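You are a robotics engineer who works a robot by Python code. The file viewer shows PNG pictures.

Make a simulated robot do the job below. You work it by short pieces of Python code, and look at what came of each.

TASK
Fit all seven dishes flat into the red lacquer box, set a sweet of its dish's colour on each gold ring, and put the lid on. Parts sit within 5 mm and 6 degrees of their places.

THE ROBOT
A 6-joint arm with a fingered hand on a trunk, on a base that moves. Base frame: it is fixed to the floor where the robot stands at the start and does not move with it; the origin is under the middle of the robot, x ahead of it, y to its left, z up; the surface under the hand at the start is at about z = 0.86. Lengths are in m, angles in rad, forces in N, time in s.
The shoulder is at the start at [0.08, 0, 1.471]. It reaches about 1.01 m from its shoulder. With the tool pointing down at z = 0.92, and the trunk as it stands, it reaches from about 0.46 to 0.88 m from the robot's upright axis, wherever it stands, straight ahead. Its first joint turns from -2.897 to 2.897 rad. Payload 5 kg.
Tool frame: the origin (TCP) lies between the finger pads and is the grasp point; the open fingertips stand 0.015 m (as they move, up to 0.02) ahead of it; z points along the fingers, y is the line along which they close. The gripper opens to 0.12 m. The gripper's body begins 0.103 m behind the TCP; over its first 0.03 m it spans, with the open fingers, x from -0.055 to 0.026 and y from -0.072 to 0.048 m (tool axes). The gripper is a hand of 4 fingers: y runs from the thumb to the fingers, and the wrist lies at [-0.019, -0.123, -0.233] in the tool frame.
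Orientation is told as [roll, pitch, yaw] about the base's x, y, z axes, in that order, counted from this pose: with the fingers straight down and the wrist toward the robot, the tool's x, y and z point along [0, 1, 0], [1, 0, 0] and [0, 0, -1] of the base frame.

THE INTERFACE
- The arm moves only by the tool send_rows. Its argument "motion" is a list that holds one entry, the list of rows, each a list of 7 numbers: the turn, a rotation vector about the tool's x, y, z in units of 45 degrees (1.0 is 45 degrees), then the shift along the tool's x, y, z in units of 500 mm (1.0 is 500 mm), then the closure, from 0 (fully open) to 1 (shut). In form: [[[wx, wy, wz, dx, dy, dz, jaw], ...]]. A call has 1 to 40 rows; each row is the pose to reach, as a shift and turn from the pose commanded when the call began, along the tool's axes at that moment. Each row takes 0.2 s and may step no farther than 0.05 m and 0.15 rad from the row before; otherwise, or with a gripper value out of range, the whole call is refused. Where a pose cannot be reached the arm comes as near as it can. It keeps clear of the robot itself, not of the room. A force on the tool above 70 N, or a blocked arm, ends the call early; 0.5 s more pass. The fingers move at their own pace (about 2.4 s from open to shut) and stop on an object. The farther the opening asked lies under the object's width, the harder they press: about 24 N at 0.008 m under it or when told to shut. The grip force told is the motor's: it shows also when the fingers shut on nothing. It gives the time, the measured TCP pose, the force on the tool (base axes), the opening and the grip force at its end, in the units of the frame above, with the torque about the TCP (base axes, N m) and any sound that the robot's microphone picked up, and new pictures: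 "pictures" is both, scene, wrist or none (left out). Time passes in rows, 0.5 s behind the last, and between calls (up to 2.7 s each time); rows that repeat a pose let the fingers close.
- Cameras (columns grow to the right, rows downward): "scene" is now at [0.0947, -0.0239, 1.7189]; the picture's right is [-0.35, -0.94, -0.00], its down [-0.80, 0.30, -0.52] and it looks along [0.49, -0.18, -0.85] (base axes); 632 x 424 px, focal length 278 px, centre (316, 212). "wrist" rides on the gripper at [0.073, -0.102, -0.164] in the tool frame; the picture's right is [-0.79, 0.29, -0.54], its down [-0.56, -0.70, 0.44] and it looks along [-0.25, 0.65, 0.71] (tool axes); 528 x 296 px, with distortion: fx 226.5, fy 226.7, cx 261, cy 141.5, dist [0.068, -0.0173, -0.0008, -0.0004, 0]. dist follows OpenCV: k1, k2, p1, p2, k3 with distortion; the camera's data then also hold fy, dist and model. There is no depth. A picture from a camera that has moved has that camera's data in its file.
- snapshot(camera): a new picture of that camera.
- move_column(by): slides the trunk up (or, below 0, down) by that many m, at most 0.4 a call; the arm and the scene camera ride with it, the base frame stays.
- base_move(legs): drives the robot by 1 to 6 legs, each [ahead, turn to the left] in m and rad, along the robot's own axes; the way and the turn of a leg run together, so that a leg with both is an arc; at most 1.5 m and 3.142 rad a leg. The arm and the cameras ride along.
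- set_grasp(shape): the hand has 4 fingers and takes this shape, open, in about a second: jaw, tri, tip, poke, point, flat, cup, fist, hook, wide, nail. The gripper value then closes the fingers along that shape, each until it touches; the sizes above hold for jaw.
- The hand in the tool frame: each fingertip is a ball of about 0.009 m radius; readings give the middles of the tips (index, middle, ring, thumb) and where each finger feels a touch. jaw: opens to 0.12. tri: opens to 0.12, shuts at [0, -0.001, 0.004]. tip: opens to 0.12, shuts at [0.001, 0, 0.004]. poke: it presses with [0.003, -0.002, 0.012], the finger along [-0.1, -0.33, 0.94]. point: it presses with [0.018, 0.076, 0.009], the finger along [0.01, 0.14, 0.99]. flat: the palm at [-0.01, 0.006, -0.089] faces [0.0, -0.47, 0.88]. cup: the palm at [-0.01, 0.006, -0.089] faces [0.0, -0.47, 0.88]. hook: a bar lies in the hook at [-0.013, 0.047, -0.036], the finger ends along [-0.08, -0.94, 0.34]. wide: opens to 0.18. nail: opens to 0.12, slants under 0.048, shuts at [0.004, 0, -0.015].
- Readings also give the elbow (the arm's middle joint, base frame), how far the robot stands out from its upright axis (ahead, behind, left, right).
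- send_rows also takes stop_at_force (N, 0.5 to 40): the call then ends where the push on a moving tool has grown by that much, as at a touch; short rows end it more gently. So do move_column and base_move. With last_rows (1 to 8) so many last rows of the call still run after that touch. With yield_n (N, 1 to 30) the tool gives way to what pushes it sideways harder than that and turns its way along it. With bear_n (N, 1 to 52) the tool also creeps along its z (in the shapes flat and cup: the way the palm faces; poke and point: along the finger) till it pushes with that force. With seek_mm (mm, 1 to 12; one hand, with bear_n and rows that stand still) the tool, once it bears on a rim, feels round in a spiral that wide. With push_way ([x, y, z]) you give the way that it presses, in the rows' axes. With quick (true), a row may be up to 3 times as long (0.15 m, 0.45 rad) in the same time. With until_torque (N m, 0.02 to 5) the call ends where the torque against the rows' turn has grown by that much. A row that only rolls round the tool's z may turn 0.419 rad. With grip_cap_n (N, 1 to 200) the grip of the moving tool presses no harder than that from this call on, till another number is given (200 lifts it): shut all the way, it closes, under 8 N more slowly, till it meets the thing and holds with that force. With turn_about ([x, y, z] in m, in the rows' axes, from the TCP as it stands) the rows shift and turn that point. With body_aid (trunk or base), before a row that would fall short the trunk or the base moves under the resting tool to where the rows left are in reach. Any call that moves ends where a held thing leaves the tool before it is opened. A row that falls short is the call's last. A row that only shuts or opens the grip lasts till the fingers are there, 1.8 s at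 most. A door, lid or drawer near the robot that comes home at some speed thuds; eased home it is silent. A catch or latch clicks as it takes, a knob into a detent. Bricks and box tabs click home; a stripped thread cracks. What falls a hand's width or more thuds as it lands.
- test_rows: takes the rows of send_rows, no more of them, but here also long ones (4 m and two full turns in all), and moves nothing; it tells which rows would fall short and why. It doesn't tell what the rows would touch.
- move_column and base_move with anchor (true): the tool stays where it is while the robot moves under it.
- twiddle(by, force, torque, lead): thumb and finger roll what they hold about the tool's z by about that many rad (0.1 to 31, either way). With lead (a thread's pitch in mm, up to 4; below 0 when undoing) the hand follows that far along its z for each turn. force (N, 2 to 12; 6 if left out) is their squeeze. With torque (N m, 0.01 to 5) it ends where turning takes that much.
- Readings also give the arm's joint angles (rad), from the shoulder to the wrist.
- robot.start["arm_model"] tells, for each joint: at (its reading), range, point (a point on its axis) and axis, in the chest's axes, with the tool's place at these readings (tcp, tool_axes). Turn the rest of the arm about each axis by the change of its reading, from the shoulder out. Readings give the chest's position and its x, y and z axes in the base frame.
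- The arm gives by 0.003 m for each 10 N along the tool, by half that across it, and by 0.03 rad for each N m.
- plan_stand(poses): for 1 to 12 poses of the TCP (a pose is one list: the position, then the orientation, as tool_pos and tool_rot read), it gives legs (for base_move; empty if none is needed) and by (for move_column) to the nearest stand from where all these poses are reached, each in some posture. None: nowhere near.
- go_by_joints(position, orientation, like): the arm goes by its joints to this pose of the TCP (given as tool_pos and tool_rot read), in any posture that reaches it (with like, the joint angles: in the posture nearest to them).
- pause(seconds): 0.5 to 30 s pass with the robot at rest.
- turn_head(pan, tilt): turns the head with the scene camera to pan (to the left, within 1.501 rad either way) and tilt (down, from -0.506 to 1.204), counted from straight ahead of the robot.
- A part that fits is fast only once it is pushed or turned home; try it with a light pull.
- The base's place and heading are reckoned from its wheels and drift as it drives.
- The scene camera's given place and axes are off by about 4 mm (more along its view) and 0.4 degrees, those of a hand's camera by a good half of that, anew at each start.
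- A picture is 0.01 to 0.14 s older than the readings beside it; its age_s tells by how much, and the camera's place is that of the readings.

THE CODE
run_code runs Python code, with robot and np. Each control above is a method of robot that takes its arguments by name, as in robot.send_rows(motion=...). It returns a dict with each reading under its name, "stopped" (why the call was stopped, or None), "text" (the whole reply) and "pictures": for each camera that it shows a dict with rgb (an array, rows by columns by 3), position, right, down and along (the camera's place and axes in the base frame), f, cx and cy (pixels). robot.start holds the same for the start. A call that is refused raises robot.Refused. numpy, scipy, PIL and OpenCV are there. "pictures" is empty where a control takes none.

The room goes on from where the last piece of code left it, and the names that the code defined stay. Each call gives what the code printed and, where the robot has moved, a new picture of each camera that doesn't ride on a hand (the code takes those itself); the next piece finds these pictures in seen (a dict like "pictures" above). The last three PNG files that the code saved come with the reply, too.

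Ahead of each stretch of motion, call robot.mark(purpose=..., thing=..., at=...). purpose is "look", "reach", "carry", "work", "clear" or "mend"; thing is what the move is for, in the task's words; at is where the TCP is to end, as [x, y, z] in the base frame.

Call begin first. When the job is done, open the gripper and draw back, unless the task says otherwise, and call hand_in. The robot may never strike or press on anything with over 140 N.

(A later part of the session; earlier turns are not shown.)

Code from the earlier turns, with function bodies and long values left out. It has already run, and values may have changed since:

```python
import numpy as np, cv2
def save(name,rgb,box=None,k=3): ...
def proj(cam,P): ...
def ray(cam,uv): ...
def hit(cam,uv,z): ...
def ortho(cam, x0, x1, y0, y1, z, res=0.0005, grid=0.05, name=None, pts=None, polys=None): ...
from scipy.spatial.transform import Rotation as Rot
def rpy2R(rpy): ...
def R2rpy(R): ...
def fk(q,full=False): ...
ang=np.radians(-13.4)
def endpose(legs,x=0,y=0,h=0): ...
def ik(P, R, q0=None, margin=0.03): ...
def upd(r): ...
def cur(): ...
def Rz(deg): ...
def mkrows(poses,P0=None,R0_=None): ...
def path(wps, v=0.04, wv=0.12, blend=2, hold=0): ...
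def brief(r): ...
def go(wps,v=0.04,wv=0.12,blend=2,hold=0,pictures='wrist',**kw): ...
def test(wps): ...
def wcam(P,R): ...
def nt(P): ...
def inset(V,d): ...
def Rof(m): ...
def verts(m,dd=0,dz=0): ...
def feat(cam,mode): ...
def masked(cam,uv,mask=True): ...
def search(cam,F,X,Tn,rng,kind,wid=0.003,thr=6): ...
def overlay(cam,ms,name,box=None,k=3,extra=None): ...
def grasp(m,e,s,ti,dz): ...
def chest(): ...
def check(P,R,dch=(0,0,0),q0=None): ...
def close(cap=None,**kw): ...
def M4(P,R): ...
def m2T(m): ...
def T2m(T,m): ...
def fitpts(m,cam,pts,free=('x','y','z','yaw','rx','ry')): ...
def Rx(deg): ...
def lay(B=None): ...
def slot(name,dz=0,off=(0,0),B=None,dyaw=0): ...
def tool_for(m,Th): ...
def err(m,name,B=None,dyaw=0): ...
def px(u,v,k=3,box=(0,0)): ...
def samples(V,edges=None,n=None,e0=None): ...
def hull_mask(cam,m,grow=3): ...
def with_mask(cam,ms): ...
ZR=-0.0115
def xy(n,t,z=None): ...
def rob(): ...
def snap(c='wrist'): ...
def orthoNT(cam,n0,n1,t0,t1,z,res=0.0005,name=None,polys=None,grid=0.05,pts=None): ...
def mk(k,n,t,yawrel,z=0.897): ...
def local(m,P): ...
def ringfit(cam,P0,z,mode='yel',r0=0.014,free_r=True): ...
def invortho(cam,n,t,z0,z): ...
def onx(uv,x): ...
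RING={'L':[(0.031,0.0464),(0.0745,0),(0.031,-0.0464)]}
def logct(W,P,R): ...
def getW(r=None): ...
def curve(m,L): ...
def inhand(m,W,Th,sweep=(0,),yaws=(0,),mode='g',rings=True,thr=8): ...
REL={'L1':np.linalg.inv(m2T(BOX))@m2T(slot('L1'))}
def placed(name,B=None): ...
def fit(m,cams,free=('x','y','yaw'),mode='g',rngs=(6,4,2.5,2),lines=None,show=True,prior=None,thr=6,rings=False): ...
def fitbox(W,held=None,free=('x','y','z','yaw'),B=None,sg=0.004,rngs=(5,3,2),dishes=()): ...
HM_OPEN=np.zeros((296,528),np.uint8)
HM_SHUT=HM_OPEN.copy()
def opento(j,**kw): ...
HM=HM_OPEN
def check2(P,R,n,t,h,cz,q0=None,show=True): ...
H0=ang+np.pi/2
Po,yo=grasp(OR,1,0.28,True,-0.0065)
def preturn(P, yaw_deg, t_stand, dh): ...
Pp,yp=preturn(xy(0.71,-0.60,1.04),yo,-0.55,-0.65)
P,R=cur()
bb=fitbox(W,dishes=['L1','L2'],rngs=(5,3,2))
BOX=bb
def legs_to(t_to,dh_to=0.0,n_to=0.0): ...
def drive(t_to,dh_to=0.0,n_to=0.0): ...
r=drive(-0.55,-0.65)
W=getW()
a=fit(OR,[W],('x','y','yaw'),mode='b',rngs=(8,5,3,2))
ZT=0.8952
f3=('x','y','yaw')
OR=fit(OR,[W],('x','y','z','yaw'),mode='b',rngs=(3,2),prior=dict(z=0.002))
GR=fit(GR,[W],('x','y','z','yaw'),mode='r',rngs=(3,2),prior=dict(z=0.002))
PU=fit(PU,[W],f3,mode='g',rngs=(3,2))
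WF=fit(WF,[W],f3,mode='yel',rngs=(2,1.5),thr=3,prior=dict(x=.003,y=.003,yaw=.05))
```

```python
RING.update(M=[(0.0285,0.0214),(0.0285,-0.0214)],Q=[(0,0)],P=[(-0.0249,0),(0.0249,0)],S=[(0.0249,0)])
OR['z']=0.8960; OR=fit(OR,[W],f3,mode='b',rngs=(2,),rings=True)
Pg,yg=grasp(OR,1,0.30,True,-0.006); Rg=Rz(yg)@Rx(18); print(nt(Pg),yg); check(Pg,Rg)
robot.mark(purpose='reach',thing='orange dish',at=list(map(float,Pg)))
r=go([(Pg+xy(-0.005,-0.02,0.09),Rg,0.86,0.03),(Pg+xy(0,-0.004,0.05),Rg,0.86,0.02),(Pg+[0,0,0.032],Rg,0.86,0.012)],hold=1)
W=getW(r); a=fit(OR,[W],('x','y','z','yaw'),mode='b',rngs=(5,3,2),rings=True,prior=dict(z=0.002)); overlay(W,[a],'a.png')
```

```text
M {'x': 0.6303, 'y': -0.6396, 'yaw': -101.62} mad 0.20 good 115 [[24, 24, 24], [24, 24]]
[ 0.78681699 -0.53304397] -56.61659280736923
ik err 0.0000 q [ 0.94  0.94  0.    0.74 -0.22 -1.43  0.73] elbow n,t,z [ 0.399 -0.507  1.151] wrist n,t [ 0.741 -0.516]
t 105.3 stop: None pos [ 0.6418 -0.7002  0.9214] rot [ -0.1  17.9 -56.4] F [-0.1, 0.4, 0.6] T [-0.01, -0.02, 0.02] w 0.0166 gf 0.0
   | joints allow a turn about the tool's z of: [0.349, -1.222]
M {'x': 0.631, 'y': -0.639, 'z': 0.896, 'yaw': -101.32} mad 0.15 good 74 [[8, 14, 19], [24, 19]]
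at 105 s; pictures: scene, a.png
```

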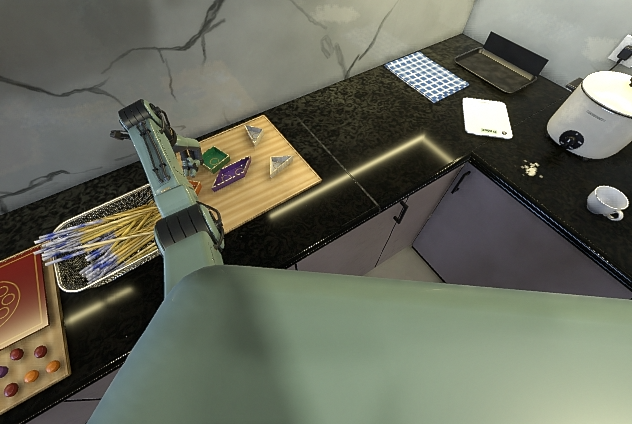

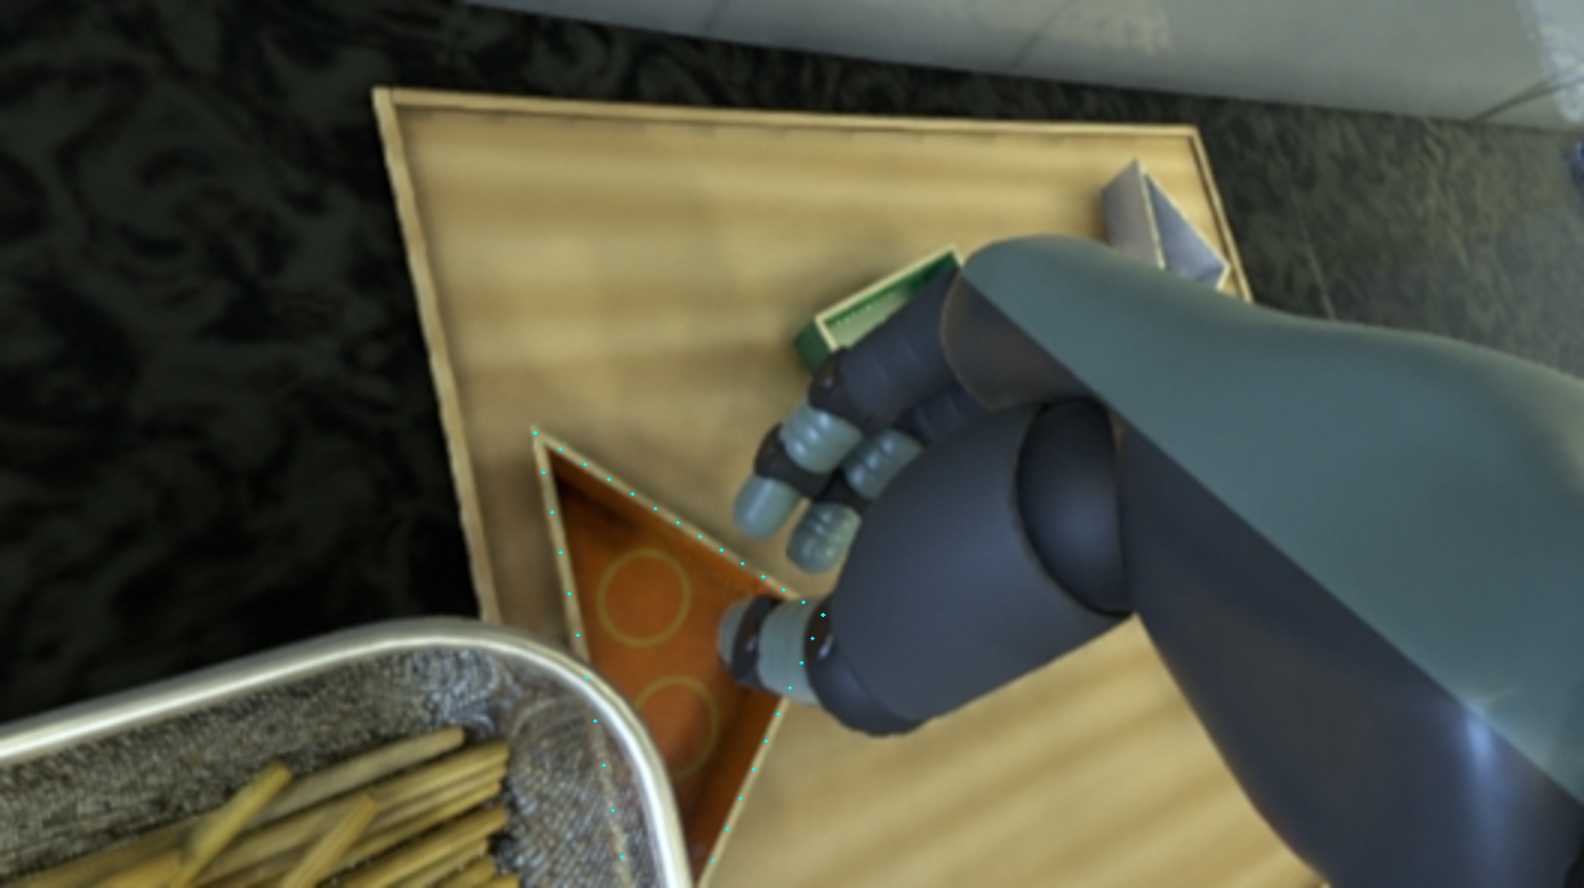

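```python
def pinch(m,e,s,ti,dz,tilt,mode,jaw=0.86,rings=True,f=4):
    global HM
    Pg,yg=grasp(m,e,s,ti,dz); Rg=Rz(yg)@Rx(tilt)
    r=go([(Pg,Rg,jaw)],v=0.012,blend=1,stop_at_force=f)
    W=getW(r); a=fit(m,[W],('x','y','z','yaw'),mode=mode,rings=rings,rngs=(4,3,2),prior=dict(z=0.002,x=.005,y=.005,yaw=.03))
    ok=(not r['stopped'] or r['tool_pos'][2]<Pg[2]+0.003) and np.hypot(a['x']-m['x'],a['y']-m['y'])<0.005 and a['_n']>15
    if not ok:
        overlay(W,[a],'a.png'); print('NOT CLOSED'); return a,None,W
    r=close(); HM=HM_SHUT; W=getW(r)
    a,Th=inhand(a,W,np.linalg.inv(M4(*cur()))@m2T(a),mode=mode,rings=rings)
    return a,Th,W
OR=a
c,Th,W=pinch(OR,1,0.30,True,-0.0065,14,'b')
if Th is not None:
    P,R=cur(); Rl=Rz(np.degrees(R2rpy(R)[2]))@Rx(10)
    robot.mark(purpose='carry',thing='orange dish',at=list(map(float,P+xy(-0.03,-0.04,0.07))))
    r=go([(P+xy(-0.002,-0.012,0.012),R,1.0,0.01),(P+xy(-0.012,-0.032,0.034),Rl,1.0,0.015),(P+xy(-0.03,-0.04,0.07),Rl,1.0,0.02)],hold=2,stop_at_force=6)
    W=getW(r); c,Th=inhand(c,W,Th,sweep=(-8,0,6),mode='b'); overlay(W,[c],'a.png')
```

```text
t 107.1 stop: None pos [ 0.6439 -0.7017  0.8905] rot [  0.4  14.  -56.4] F [0.3, 0.8, -0.7] T [-0.02, 0.01, 0.03] w 0.0166 gf 0.0
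   | joints allow a turn about the tool's z of: [0.349, -1.222]
M {'x': 0.631, 'y': -0.6403, 'z': 0.8967, 'yaw': -101.67} mad 0.30 good 45 [[6, 11, 17], [17, 12]]
t 108.2 stop: None pos [ 0.6437 -0.7009  0.8883] rot [  0.3  13.9 -56.3] F [0.3, -0.2, 0.4] T [-0.06, -0.06, -0.01] w 0.0002 gf 24.0
   | mean force: [0.19, -0.28, 0.3]
   | touch: [[0.0102, 0.0033, 0.0057], [-0.0115, 0.0035, 0.0059], -, [-0.0001, -0.0008, 0.0024]]
   | joints allow a turn about the tool's z of: [0.349, -1.222]
[[0.0109, 0.0087, 0.0045], [-0.011, 0.0089, 0.0042], [-0.0336, -0.0079, -0.0664], [0.001, -0.0084, 0.0034]]
M {'x': 0.629, 'y': -0.6384, 'z': 0.8975, 'yaw': -100.75, 'rx': 2.32, 'ry': 1.54} mad 0.15 good 64 [[10, 11, 13], [22, 13]]
 rim z [0.8942 0.8953 0.9006] swing -14.4
t 112.6 stop: None pos [ 0.6044 -0.7314  0.9591] rot [ -0.2  10.1 -56.6] F [-0.5, 0.3, -1.0] T [-0.03, -0.01, 0.03] w 0.0003 gf 24.1
   | mean force: [0.1, -0.17, -1.23]
   | touch: [[0.0106, 0.0025, 0.0054], [-0.0107, 0.0028, 0.0048], -, [0.0005, -0.0015, 0.0024]]
   | joints allow a turn about the tool's z of: [0.873, -1.745]
M {'x': 0.5912, 'y': -0.6692, 'z': 0.967, 'yaw': -102.0, 'rx': 0.69, 'ry': -0.05} mad 0.19 good 77 [[10, 11, 17], [21, 24]]
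 rim z [0.966  0.967  0.9679] swing -10.7
at 113 s; pictures: scene, a.png
```

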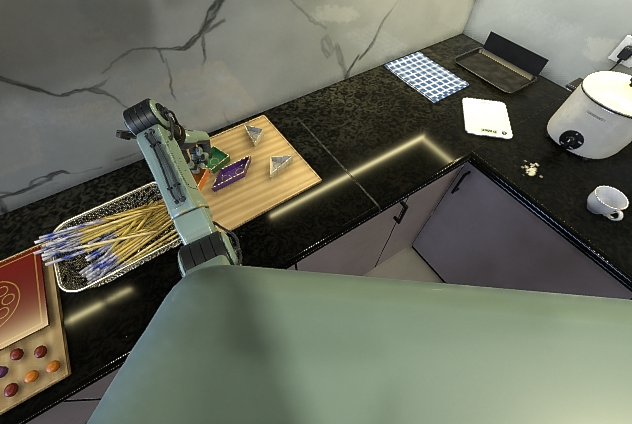

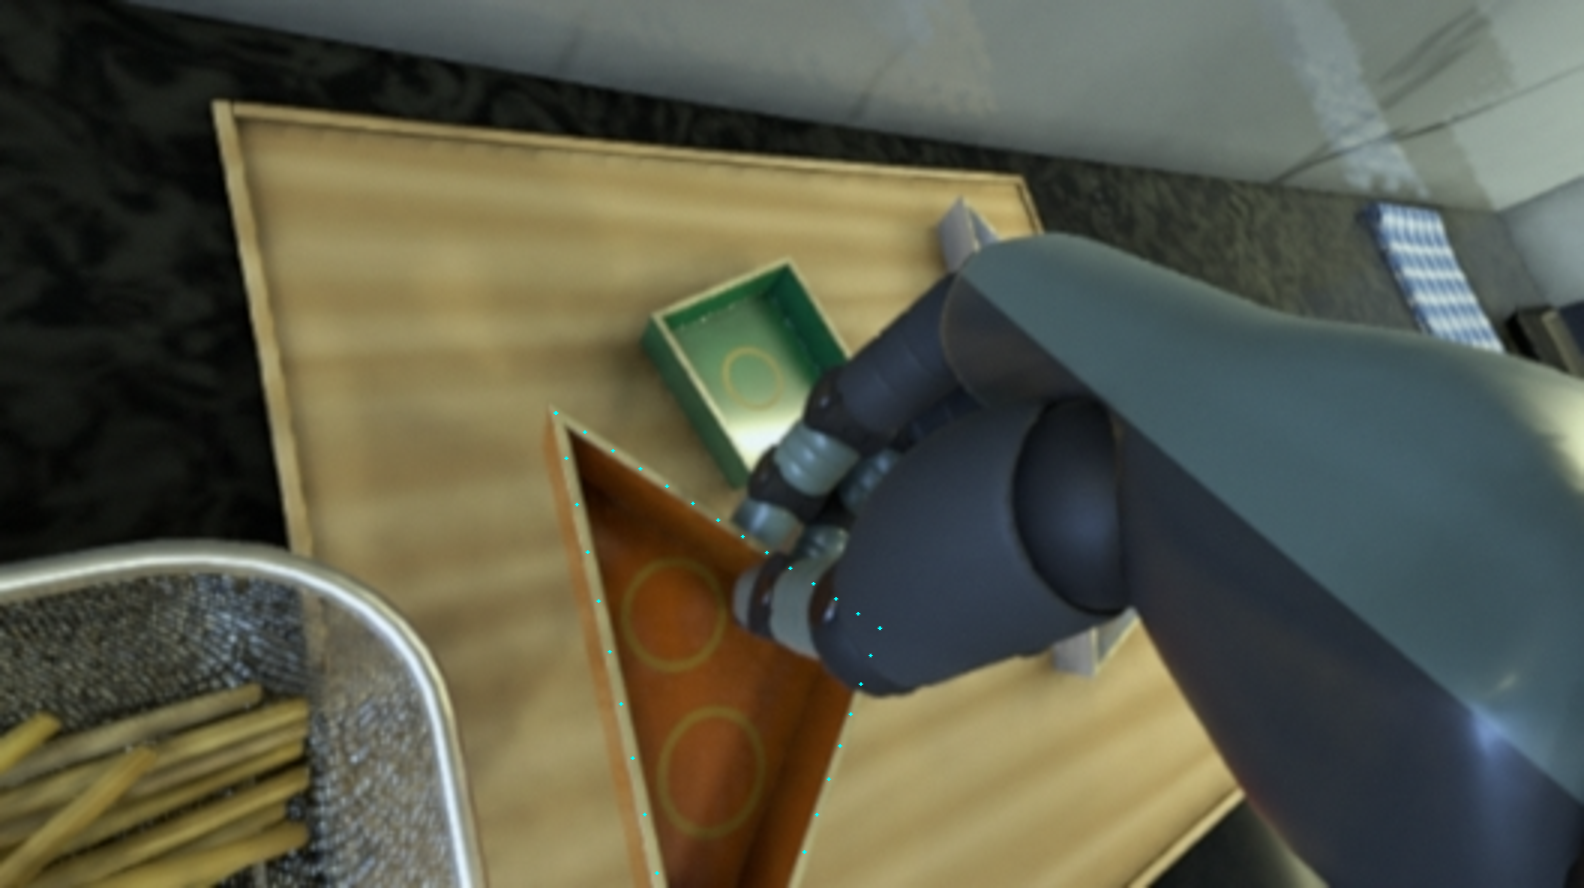

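```python
def prebase(P,R,t_stand,dh_to=0.0):
    n0,t0,h=rob(); T0=M4(xy(n0,t0,0),Rot.from_euler('z',h).as_matrix()); T1=M4(xy(0,t_stand,0),Rot.from_euler('z',H0+dh_to).as_matrix())
    T=T0@np.linalg.inv(T1)@M4(P,R); return T[:3,3],T[:3,:3]
OFFM=(-0.050,0.012)
Pf,Rf=tool_for(slot('M',0,off=OFFM),Th); print(nt(Pf),np.degrees(R2rpy(Rf)))
Pp,Rp=prebase(np.r_[Pf[:2],1.035],Rf,0.17); print(nt(Pp)); check(Pp,Rp)
P,R=cur()
wps=[(P+xy(-0.015,-0.04,0.045),Rz(-42)@Rx(10),1.0),(Pp,Rp,1.0)]
t=robot.test_rows(motion=[mkrows(path(wps,wv=0.11))]); print(t['text'][:200])
if t['text'].startswith('every'):
    robot.mark(purpose='carry',thing='orange dish into the box',at=list(map(float,Pf)))
    r=go(wps,wv=0.11,pictures=None)
    r=drive(0.17); W=getW(); c,Th=inhand(c,W,Th,mode='b')
    bb=fitbox(W,[c],dishes=['L1','L2'],rngs=(9,6,4,2),sg=0.01)
    overlay(W,[c,verts(bb,bb['w']),placed('L1',bb),placed('L2',bb)],'a.png')
```

```text
[0.67149358 0.44620829] [-0.68564577 10.67303604 67.20044915]
[ 0.698795   -0.75110639]
ik err 0.0000 q [ 1.4   1.    0.    1.03  0.44 -1.83 -1.08] elbow n,t,z [ 0.368 -0.666  1.171] wrist n,t [ 0.653 -0.816]
every row is in reach
fingertips at the last pose, as now bent (base frame): [[0.508, -0.88, 1.03], [0.519, -0.899, 1.03], [0.53, -0.916, 1.114], [0.5, -0.897, 1.034]]
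t 116.2 stop: None pos [ 0.5077 -0.8929  1.0354] rot [-0.4 10.7 29.6] F [-0.1, 0.9, -0.8] T [0.03, -0.05, -0.03] w 0.0003 gf 24.1
   | touch: [[0.0103, 0.0036, 0.005], [-0.0103, 0.0027, 0.0054], -, [-0.0014, -0.0004, 0.0022]]
   | joints allow a turn about the tool's z of: [2.793, -0.349]
t 122.7 stop: None pos [0.757  0.3047 1.036 ] rot [-0.4 10.5 68. ] F [0.4, 0.9, -0.9] T [0.03, 0.02, -0.01] w 0.0002 gf 23.6
   | touch: [[0.0104, 0.0023, 0.0057], [-0.0113, 0.0019, 0.0051], -, [-0.0007, -0.0014, 0.0023]]
robot n,t,h [-0.0022  0.1877  1.347 ]
M {'x': 0.7132, 'y': 0.258, 'z': 1.0459, 'yaw': 23.04, 'rx': -0.1, 'ry': 0.73} mad 0.17 good 67 [[10, 11, 17], [21, 17]]
 rim z [1.046  1.0449 1.0457] swing -10.0
B {'x': 0.6662, 'y': 0.2516, 'z': 0.9098, 'yaw': -22.89} mad 0.10 good 157 [[0, 0, 24, 26], [0, 0, 24, 28], [6, 13, 0], [13, 24, 12]]
at 123 s; pictures: scene, a.png
```

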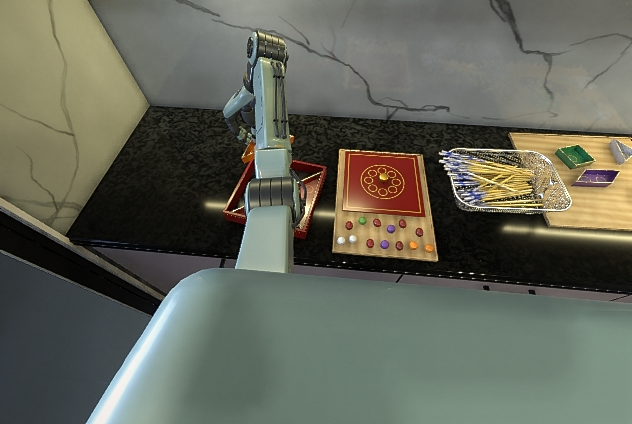

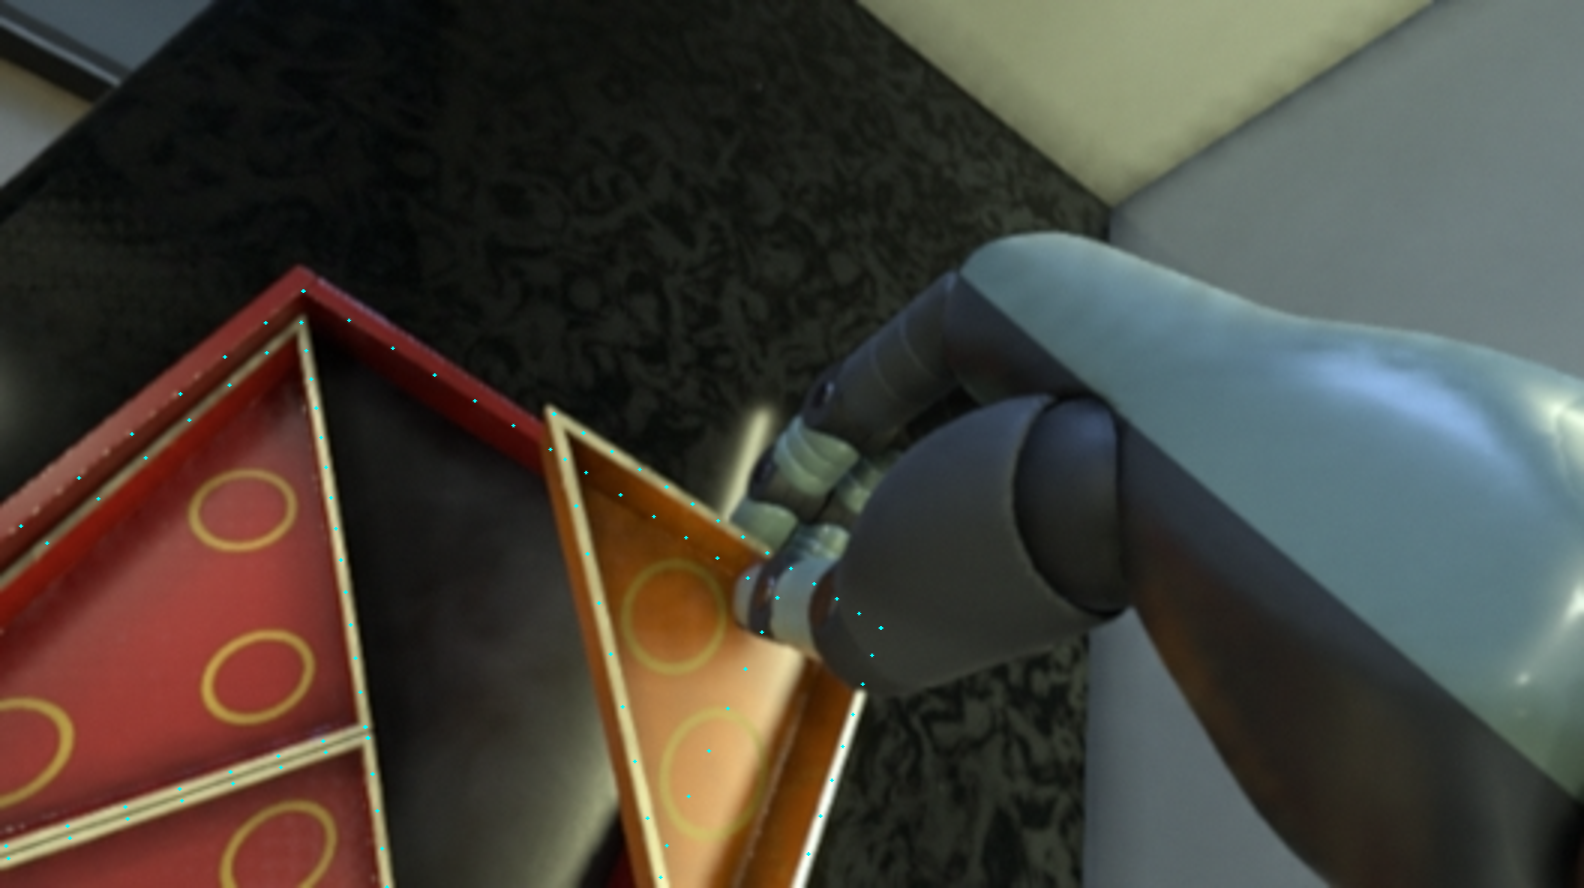

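```python
BOX=dict(bb,z=0.9085); BOX=fitbox(W,[c],dishes=['L1','L2'],rngs=(3,2),free=f3)
OFFM=(-0.046,0.004)
P1,R1=tool_for(slot('M',0.044,off=OFFM),Th); check(P1,R1)
r=go([(P1+[0,0,0.03],R1,1.0,0.03),(P1,R1,1.0,0.015)],hold=1)
W=getW(r); c,Th=inhand(c,W,Th,mode='b'); bb=fitbox(W,[c],dishes=['L1','L2']); err(c,'M',bb)
overlay(W,[c,verts(bb,bb['w']),placed('L1',bb),placed('L2',bb)],'a.png')
```

```text
B {'x': 0.6661, 'y': 0.2522, 'yaw': -22.77} mad 0.14 good 146 [[0, 0, 24, 27], [0, 0, 25, 29], [6, 13, 0], [13, 24, 12]]
ik err 0.0000 q [ 1.42  0.95  0.    0.81  0.44 -1.58 -1.2 ] elbow n,t,z [0.346 0.322 1.157] wrist n,t [0.682 0.377]
t 124.9 stop: None pos [0.7678 0.2904 0.9315] rot [-1.1  9.9 67.4] F [-0.4, 0.0, -1.4] T [0.05, -0.02, -0.03] w 0.0002 gf 23.9
   | touch: [[0.011, 0.0032, 0.005], [-0.0105, 0.0028, 0.0055], -, [-0.0004, -0.0008, 0.0019]]
   | joints allow a turn about the tool's z of: [2.618, -0.175]
M {'x': 0.7232, 'y': 0.2441, 'z': 0.9407, 'yaw': 22.29, 'rx': -0.37, 'ry': -0.13} mad 0.10 good 61 [[10, 11, 17], [22, 3]]
 rim z [0.9412 0.9409 0.9402] swing -9.7
B {'x': 0.6669, 'y': 0.252, 'z': 0.9097, 'yaw': -22.8} mad 0.14 good 155 [[0, 0, 44, 13], [0, 0, 44, 15], [5, 7, 0], [7, 24, 6]]
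  M corner errors mm (layout X,Y,z) [[-45.4, 5.0, 43.0], [-45.4, 5.2, 42.7], [-45.6, 5.2, 42.0]] yaw 0.1
at 125 s; pictures: scene, a.png
```

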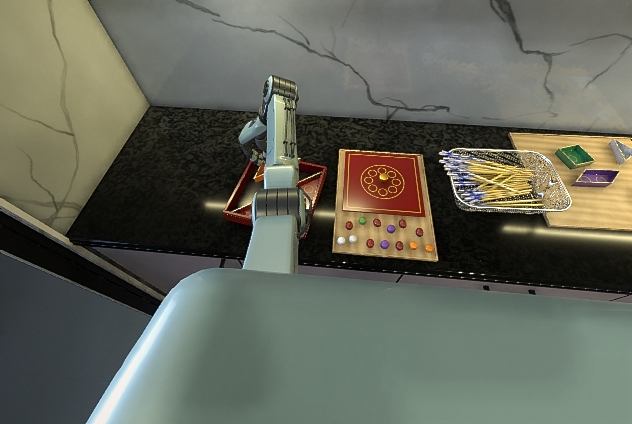

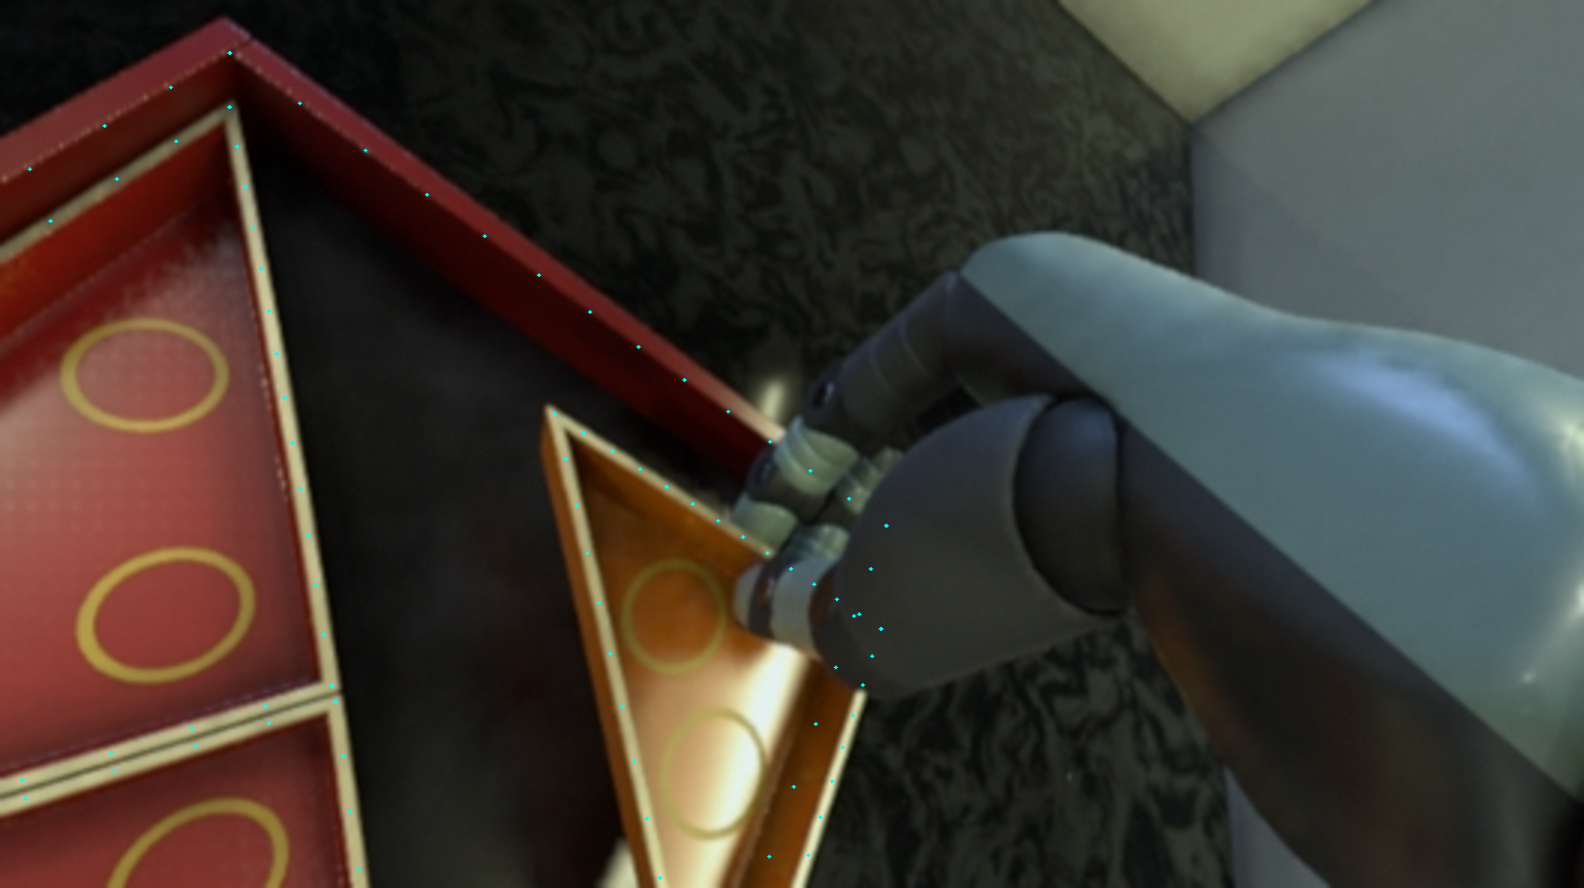

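```python
BOX=bb
o=(-0.046,0.003)
P1,R1=tool_for(slot('M',0.020,off=o),Th); P2,R2=tool_for(slot('M',0.003,off=o),Th); P3,R3=tool_for(slot('M',-0.001,off=o),Th)
r=go([(P1,R1,1.0,0.008),(P2,R2@Rx(-2),1.0,0.005),(P3,R3@Rx(-5),1.0,0.003)],wv=0.05,blend=1,hold=1,stop_at_force=4)
W=getW(r); c,Th=inhand(c,W,Th,mode='b',sweep=(0,4)); bb=fitbox(W,[c],dishes=['L1','L2']); e=err(c,'M',bb)
if np.abs(e[:,2]).mean()<3.5:
    r=opento(0.88); HM=HM_OPEN; W=getW(r)
    c=fit(dict(c,rx=0,ry=0),[W],('x','y','z','yaw'),mode='b',rings=True,rngs=(3,2)); bb=fitbox(W,[c],dishes=['L1','L2']); e=err(c,'M',bb)
overlay(W,[c,verts(bb,bb['w']),placed('L1',bb),placed('L2',bb)],'a.png')
```

```text
t 127.5 stop: stopped in row 9: the force on the tool changed by as much as was asked; the commanded pose now lies on the row's line, as far along as the tool got pos [0.7685 0.2889 0.8918] rot [-0.6  5.9 66.7] F [-1.2, -0.8, -0.4] T [0.08, -0.04, 0.04] w 0.0002 gf 24.1
   | touch: [[0.0112, 0.0032, 0.0051], [-0.0125, 0.0016, 0.0042], -, [-0.0001, -0.0001, 0.0033]]
   | joints allow a turn about the tool's z of: [2.618, -0.175]
   | stopped in row 9: the force on the tool changed by as much as was asked; the commanded pose now lies on the row's line, as far along as the tool got
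M {'x': 0.7232, 'y': 0.2431, 'z': 0.8992, 'yaw': 21.36, 'rx': 0.93, 'ry': -0.92} mad 0.19 good 59 [[9, 11, 17], [22, 0]]
 rim z [0.898  0.9005 0.9005] swing -7.2
B {'x': 0.6662, 'y': 0.252, 'z': 0.9079, 'yaw': -22.93} mad 0.12 good 115 [[0, 9, 35, 0], [0, 9, 38, 0], [4, 5, 0], [5, 24, 4]]
  M corner errors mm (layout X,Y,z) [[-46.7, 4.7, 1.6], [-46.8, 3.3, 4.1], [-45.4, 3.3, 4.1]] yaw -0.7
t 129.0 stop: None pos [0.7693 0.2861 0.8942] rot [-0.7  5.5 66.6] F [-3.4, -6.1, 4.7] T [0.27, -0.18, -0.02] w 0.0157 gf 0.1
   | mean force: [-2.19, -3.8, 1.49]
   | touch: [-, [-0.0099, 0.0533, -0.019], -, -]
   | joints allow a turn about the tool's z of: [2.618, -0.175]
M {'x': 0.7254, 'y': 0.2437, 'z': 0.8974, 'yaw': 20.03} mad 0.21 good 42 [[6, 11, 18], [16, 9]]
B {'x': 0.6684, 'y': 0.2522, 'z': 0.9099, 'yaw': -22.43} mad 0.14 good 110 [[0, 3, 35, 0], [0, 5, 38, 0], [4, 6, 0], [6, 24, 4]]
  M corner errors mm (layout X,Y,z) [[-48.6, 6.6, -1.0], [-48.7, 1.6, -1.0], [-43.8, 1.5, -1.0]] yaw -2.5
at 129 s; pictures: scene, a.png
```

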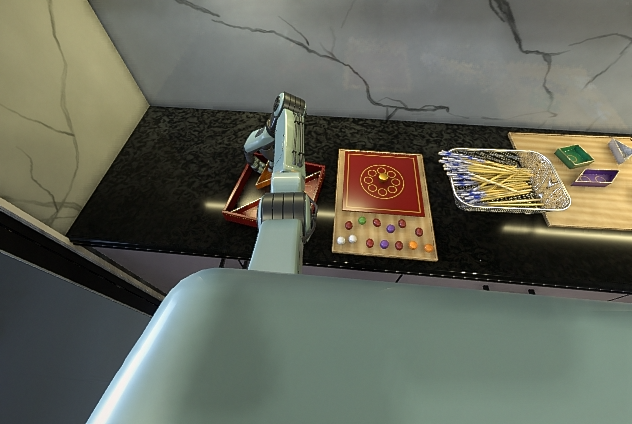

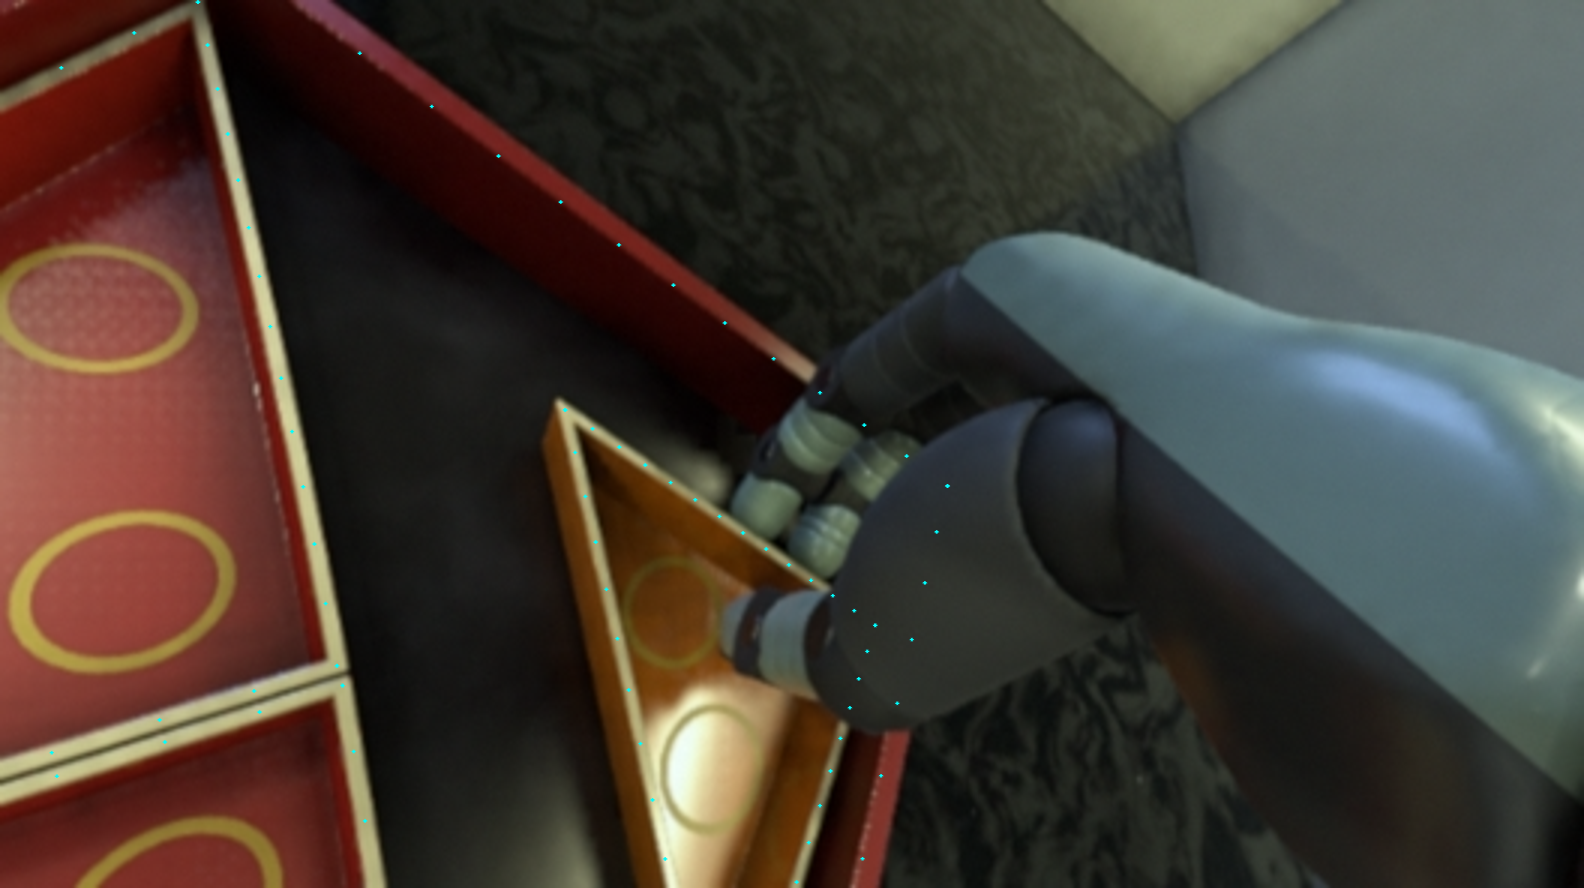

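```python
BOX=dict(bb,z=0.9085); MD=dict(c,z=0.897)
Pg,yg=grasp(MD,2,0.5,False,-0.006); Rg=Rz(yg)@Rx(-8); print(nt(Pg),yg+13.4); check(Pg,Rg)
robot.mark(purpose='reach',thing='orange dish, long wall',at=list(map(float,Pg)))
P,R=cur(); bx=np.r_[lay()[1][:,0],0]
r=go([(P+[0,0,0.028]-0.002*bx,R,0.88,0.015),(Pg+[0,0,0.033],Rg,0.87,0.03)],hold=1)
W=getW(r); a=fit(MD,[W],('x','y','z','yaw'),mode='b',rings=True,rngs=(5,3,2),prior=dict(z=0.002,x=.005,y=.005,yaw=.05)); bb=fitbox(W,dishes=['L1','L2']); e=err(a,'M',bb)
overlay(W,[a,verts(bb,bb['w']),placed('L1',bb),placed('L2',bb)],'a.png')
```

```text
[0.65121152 0.40657446] 33.43482886385925
ik err 0.0000 q [ 1.5   0.45  0.    1.51  0.37 -1.26 -0.49] elbow n,t,z [0.205 0.279 1.011] wrist n,t [0.533 0.305]
t 131.7 stop: None pos [0.7273 0.2482 0.9242] rot [-0.1 -7.6 20.5] F [-0.3, -0.1, 0.4] T [0.0, -0.02, -0.01] w 0.0153 gf 0.0
   | joints allow a turn about the tool's z of: [2.793, -1.571]
M {'x': 0.7219, 'y': 0.2458, 'z': 0.8965, 'yaw': 20.42} mad 0.19 good 46 [[0, 20, 11], [22, 0]]
B {'x': 0.6642, 'y': 0.2542, 'z': 0.9092, 'yaw': -22.21} mad 0.11 good 164 [[0, 18, 49, 0], [0, 17, 51, 0], [13, 3, 0], [3, 18, 0]]
  M corner errors mm (layout X,Y,z) [[-48.3, 5.7, -1.2], [-48.4, 1.1, -1.2], [-43.7, 1.0, -1.2]] yaw -2.4
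at 132 s; pictures: scene, a.png
```

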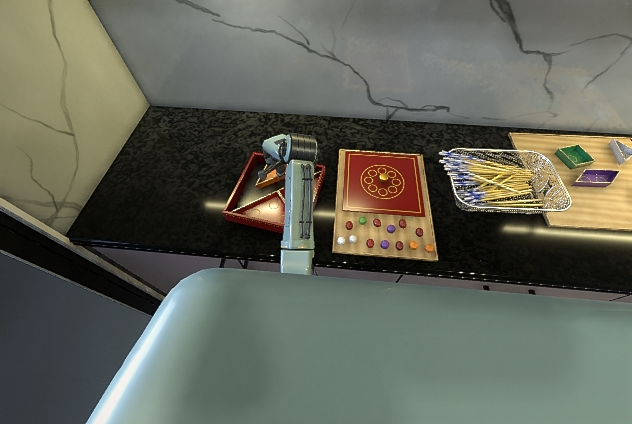

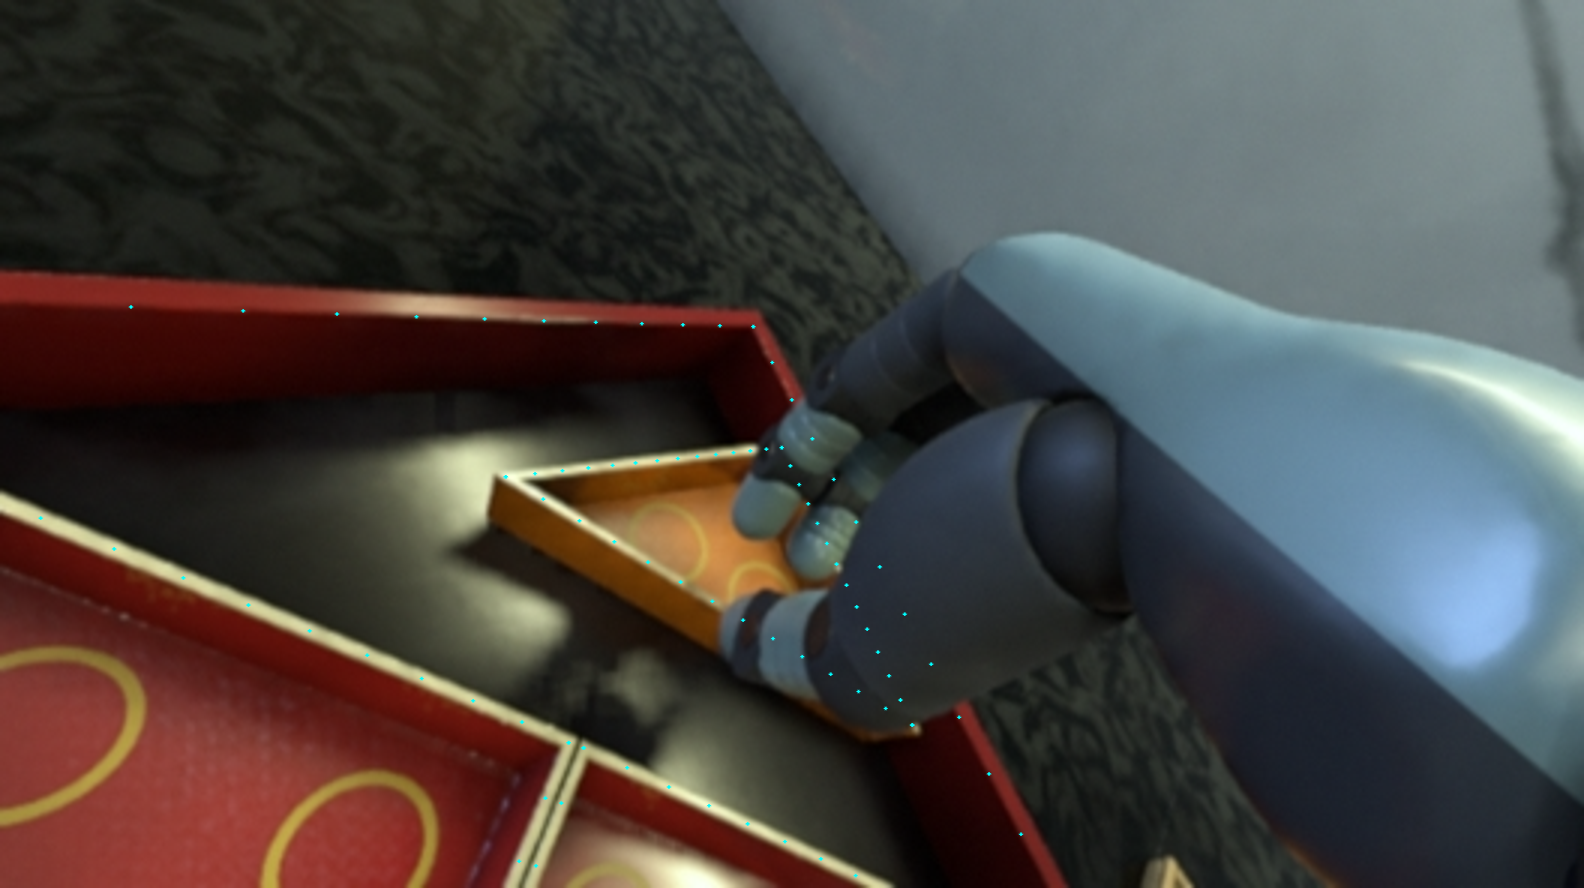

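```python
BOX=bb; MD=a
c,Th,W=pinch(MD,2,0.5,False,-0.0055,-8,'b',jaw=0.88)
if Th is not None:
    bb=fitbox(W,[c],dishes=['L1','L2']); e=err(c,'M',bb); BOX=bb
    c=fit(dict(c,rx=0,ry=0,z=BOX['z']+ZR),[W],f3,mode='b',rings=True,rngs=(3,2)); err(c,'M'); Th=np.linalg.inv(M4(*cur()))@m2T(c)
    P1,R1=tool_for(slot('M',0.002,off=(-0.034,0.002)),Th); P2,R2=tool_for(slot('M',0.002,off=(-0.006,0.0)),Th); P3,R3=tool_for(slot('M',0.0005,off=(0.0025,-0.0025)),Th)
    robot.mark(purpose='carry',thing='orange dish into its corner',at=list(map(float,P3)))
    r=go([(P1,R1,1.0,0.005),(P2,R2,1.0,0.005),(P3,R3,1.0,0.003)],blend=1,hold=2,stop_at_force=5)
    W=getW(r); c,Th=inhand(c,W,Th,mode='b',yaws=(0,3,-3)); bb=fitbox(W,[c],dishes=['L1','L2']); e=err(c,'M',bb)
    overlay(W,[c,verts(bb,bb['w']),placed('L1',bb),placed('L2',bb)],'a.png')
```

```text
t 133.5 stop: None pos [0.7249 0.2462 0.8889] rot [ 0.  -8.  20.6] F [-0.1, -0.1, 0.5] T [-0.02, -0.01, -0.01] w 0.0153 gf 0.0
   | joints allow a turn about the tool's z of: [2.618, -1.571]
M {'x': 0.7225, 'y': 0.2463, 'z': 0.8965, 'yaw': 20.49} mad 0.13 good 29 [[0, 17, 8], [9, 0]]
t 134.6 stop: None pos [0.7244 0.2466 0.8886] rot [ 0.1 -8.1 20.6] F [0.7, -0.6, -0.4] T [0.01, 0.01, -0.01] w 0.0024 gf 24.2
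   | mean force: [0.38, 0.15, 0.42]
   | touch: [[0.0112, 0.0019, 0.0037], [-0.0108, 0.0031, 0.0037], -, [-0.0001, 0.0, 0.0028]]
   | joints allow a turn about the tool's z of: [2.618, -1.571]
[[0.0113, 0.0087, 0.0036], [-0.0109, 0.0101, 0.0044], [-0.0323, -0.008, -0.0678], [0.0003, -0.0083, 0.0035]]
M {'x': 0.7194, 'y': 0.2449, 'z': 0.8974, 'yaw': 21.94, 'rx': 0.44, 'ry': 1.76} mad 0.10 good 32 [[0, 18, 7], [8, 0]]
 rim z [0.8967 0.8949 0.8979] swing 9.8
B {'x': 0.665, 'y': 0.2547, 'z': 0.909, 'yaw': -22.03} mad 0.15 good 179 [[0, 24, 49, 0], [0, 23, 51, 0], [18, 5, 0], [5, 18, 0]]
  M corner errors mm (layout X,Y,z) [[-49.7, 6.9, -0.8], [-49.7, 4.9, -2.6], [-47.7, 4.8, 0.4]] yaw -1.0
M {'x': 0.7186, 'y': 0.2446, 'yaw': 20.94} mad 0.14 good 27 [[0, 18, 7], [9, 0]]
  M corner errors mm (layout X,Y,z) [[-51.2, 8.5, 0.0], [-51.3, 4.5, 0.0], [-47.4, 4.5, 0.0]] yaw -2.0
t 137.6 stop: stopped in row 12: the force on the tool changed by as much as was asked; the commanded pose now lies on the row's line, as far along as the tool got pos [0.7478 0.2859 0.8895] rot [ 0.1 -7.9 22.5] F [-3.6, 1.9, -0.4] T [0.06, -0.02, 0.01] w 0.0005 gf 24.1
   | touch: [[0.0109, 0.0015, 0.0043], [-0.012, 0.0019, 0.0033], -, [0.0001, -0.001, 0.0035]]
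   | joints allow a turn about the tool's z of: [2.443, -1.396]
   | stopped in row 12: the force on the tool changed by as much as was asked; the commanded pose now lies on the row's line, as far along as the tool got
M {'x': 0.7405, 'y': 0.2835, 'z': 0.9004, 'yaw': 23.75, 'rx': 0.26, 'ry': 3.0} mad 0.10 good 32 [[0, 18, 7], [8, 0]]
 rim z [0.8999 0.8961 0.9006] swing 10.9
B {'x': 0.6662, 'y': 0.2542, 'z': 0.9077, 'yaw': -22.1} mad 0.11 good 127 [[0, 13, 46, 0], [0, 14, 44, 0], [0, 0, 0], [0, 16, 0]]
  M corner errors mm (layout X,Y,z) [[-4.1, 1.4, 3.7], [-4.1, 3.2, -0.0], [-5.7, 3.1, 4.4]] yaw 0.8
at 138 s; pictures: scene, a.png
```

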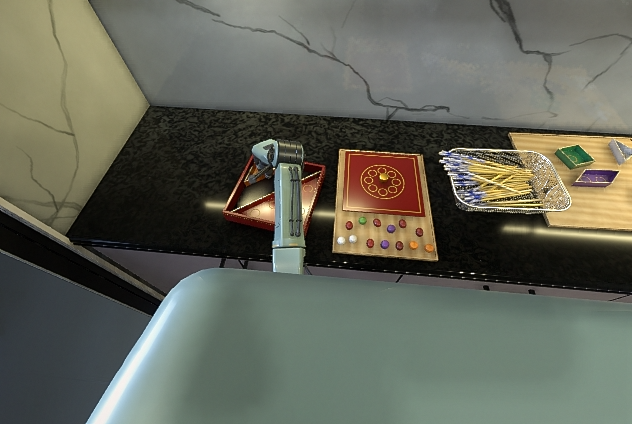

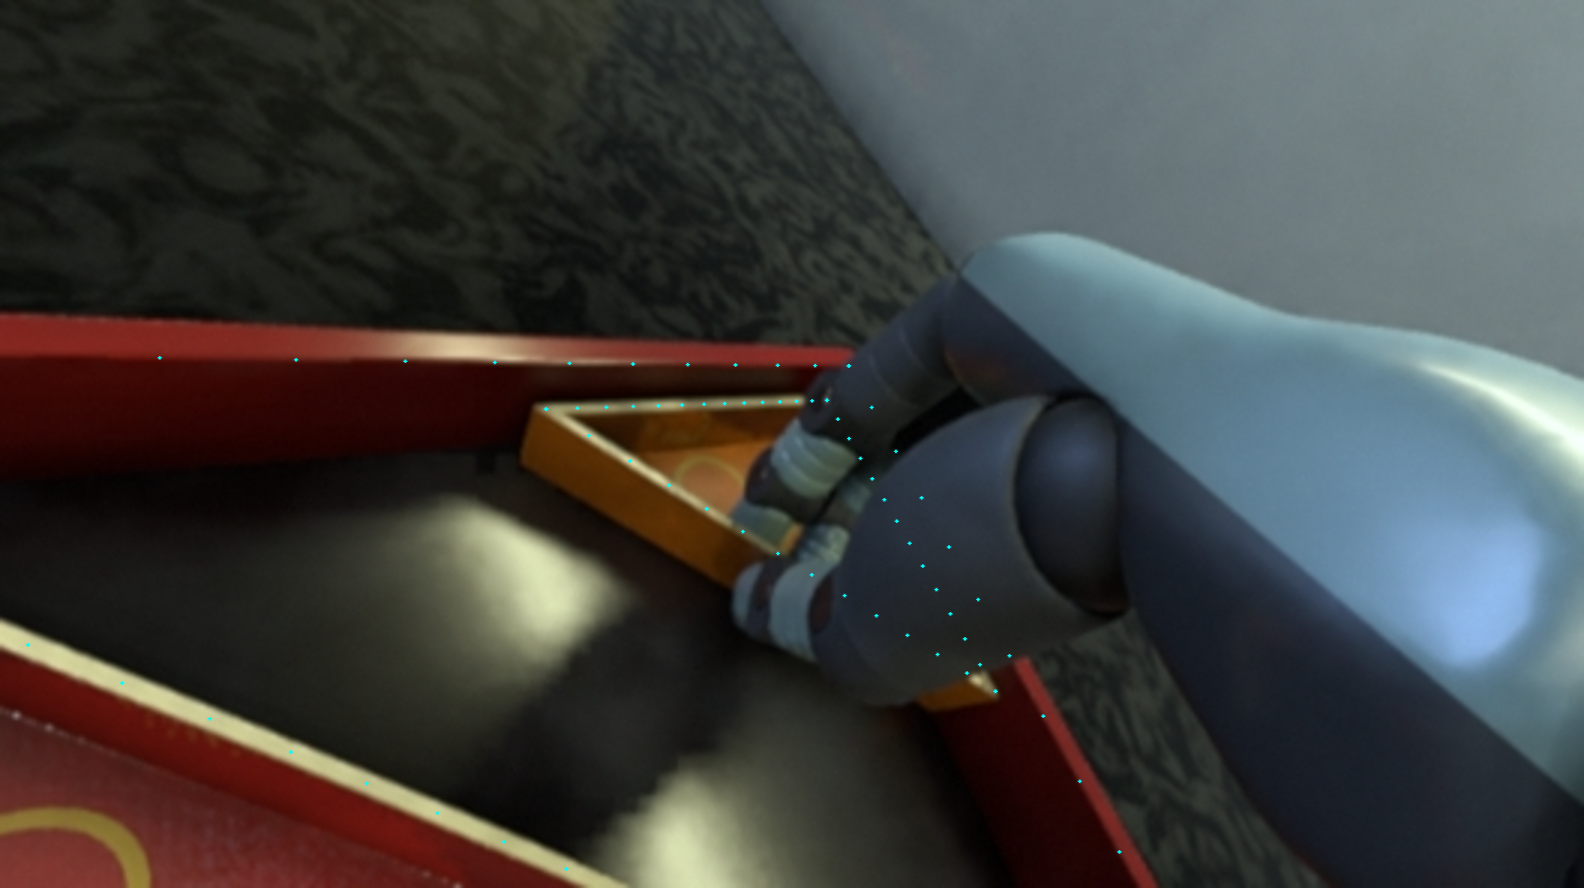

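```python
BOX=bb
def lv(a,b,z=0): return np.r_[lay()[1]@np.array([a,b]),z]
P,R=cur()
r=go([(P+lv(0.0015,0.0008),R,1.0,0.002),(P+lv(0.0075,0.001,-0.001),R,1.0,0.002)],blend=1,hold=2,stop_at_force=5)
W=getW(r); bb=fitbox(W,[c],dishes=['L1','L2'])
print('force in layout',np.array(r['wrist_force'])[:2]@lay()[1])
c=fit(dict(slot('M',B=bb)),[W],f3,mode='b',rings=True,rngs=(6,4,2)); e=err(c,'M',bb)
overlay(W,[c,verts(bb,bb['w']),placed('L1',bb),placed('L2',bb)],'a.png')
```

```text
t 139.2 stop: None pos [0.7493 0.2914 0.8895] rot [-0.1 -8.  22.3] F [-5.4, -3.3, 0.3] T [-0.04, 0.0, -0.01] w 0.0006 gf 23.9
   | mean force: [-4.74, -2.72, 0.17]
   | touch: [[0.0103, 0.0019, 0.0039], [-0.0118, 0.0018, 0.003], -, [-0.0017, -0.0013, 0.0031]]
   | joints allow a turn about the tool's z of: [2.443, -1.222]
B {'x': 0.6659, 'y': 0.2551, 'z': 0.9075, 'yaw': -22.03} mad 0.10 good 119 [[0, 13, 43, 0], [0, 14, 42, 0], [0, 0, 0], [0, 13, 0]]
force in layout [-5.08929167  3.76153031]
M {'x': 0.7442, 'y': 0.2889, 'yaw': 22.5} mad 0.09 good 27 [[0, 18, 7], [9, 0]]
  M corner errors mm (layout X,Y,z) [[0.3, 0.6, 0.0], [0.3, -0.3, 0.0], [1.2, -0.3, 0.0]] yaw -0.5
at 139 s; pictures: scene, a.png
```

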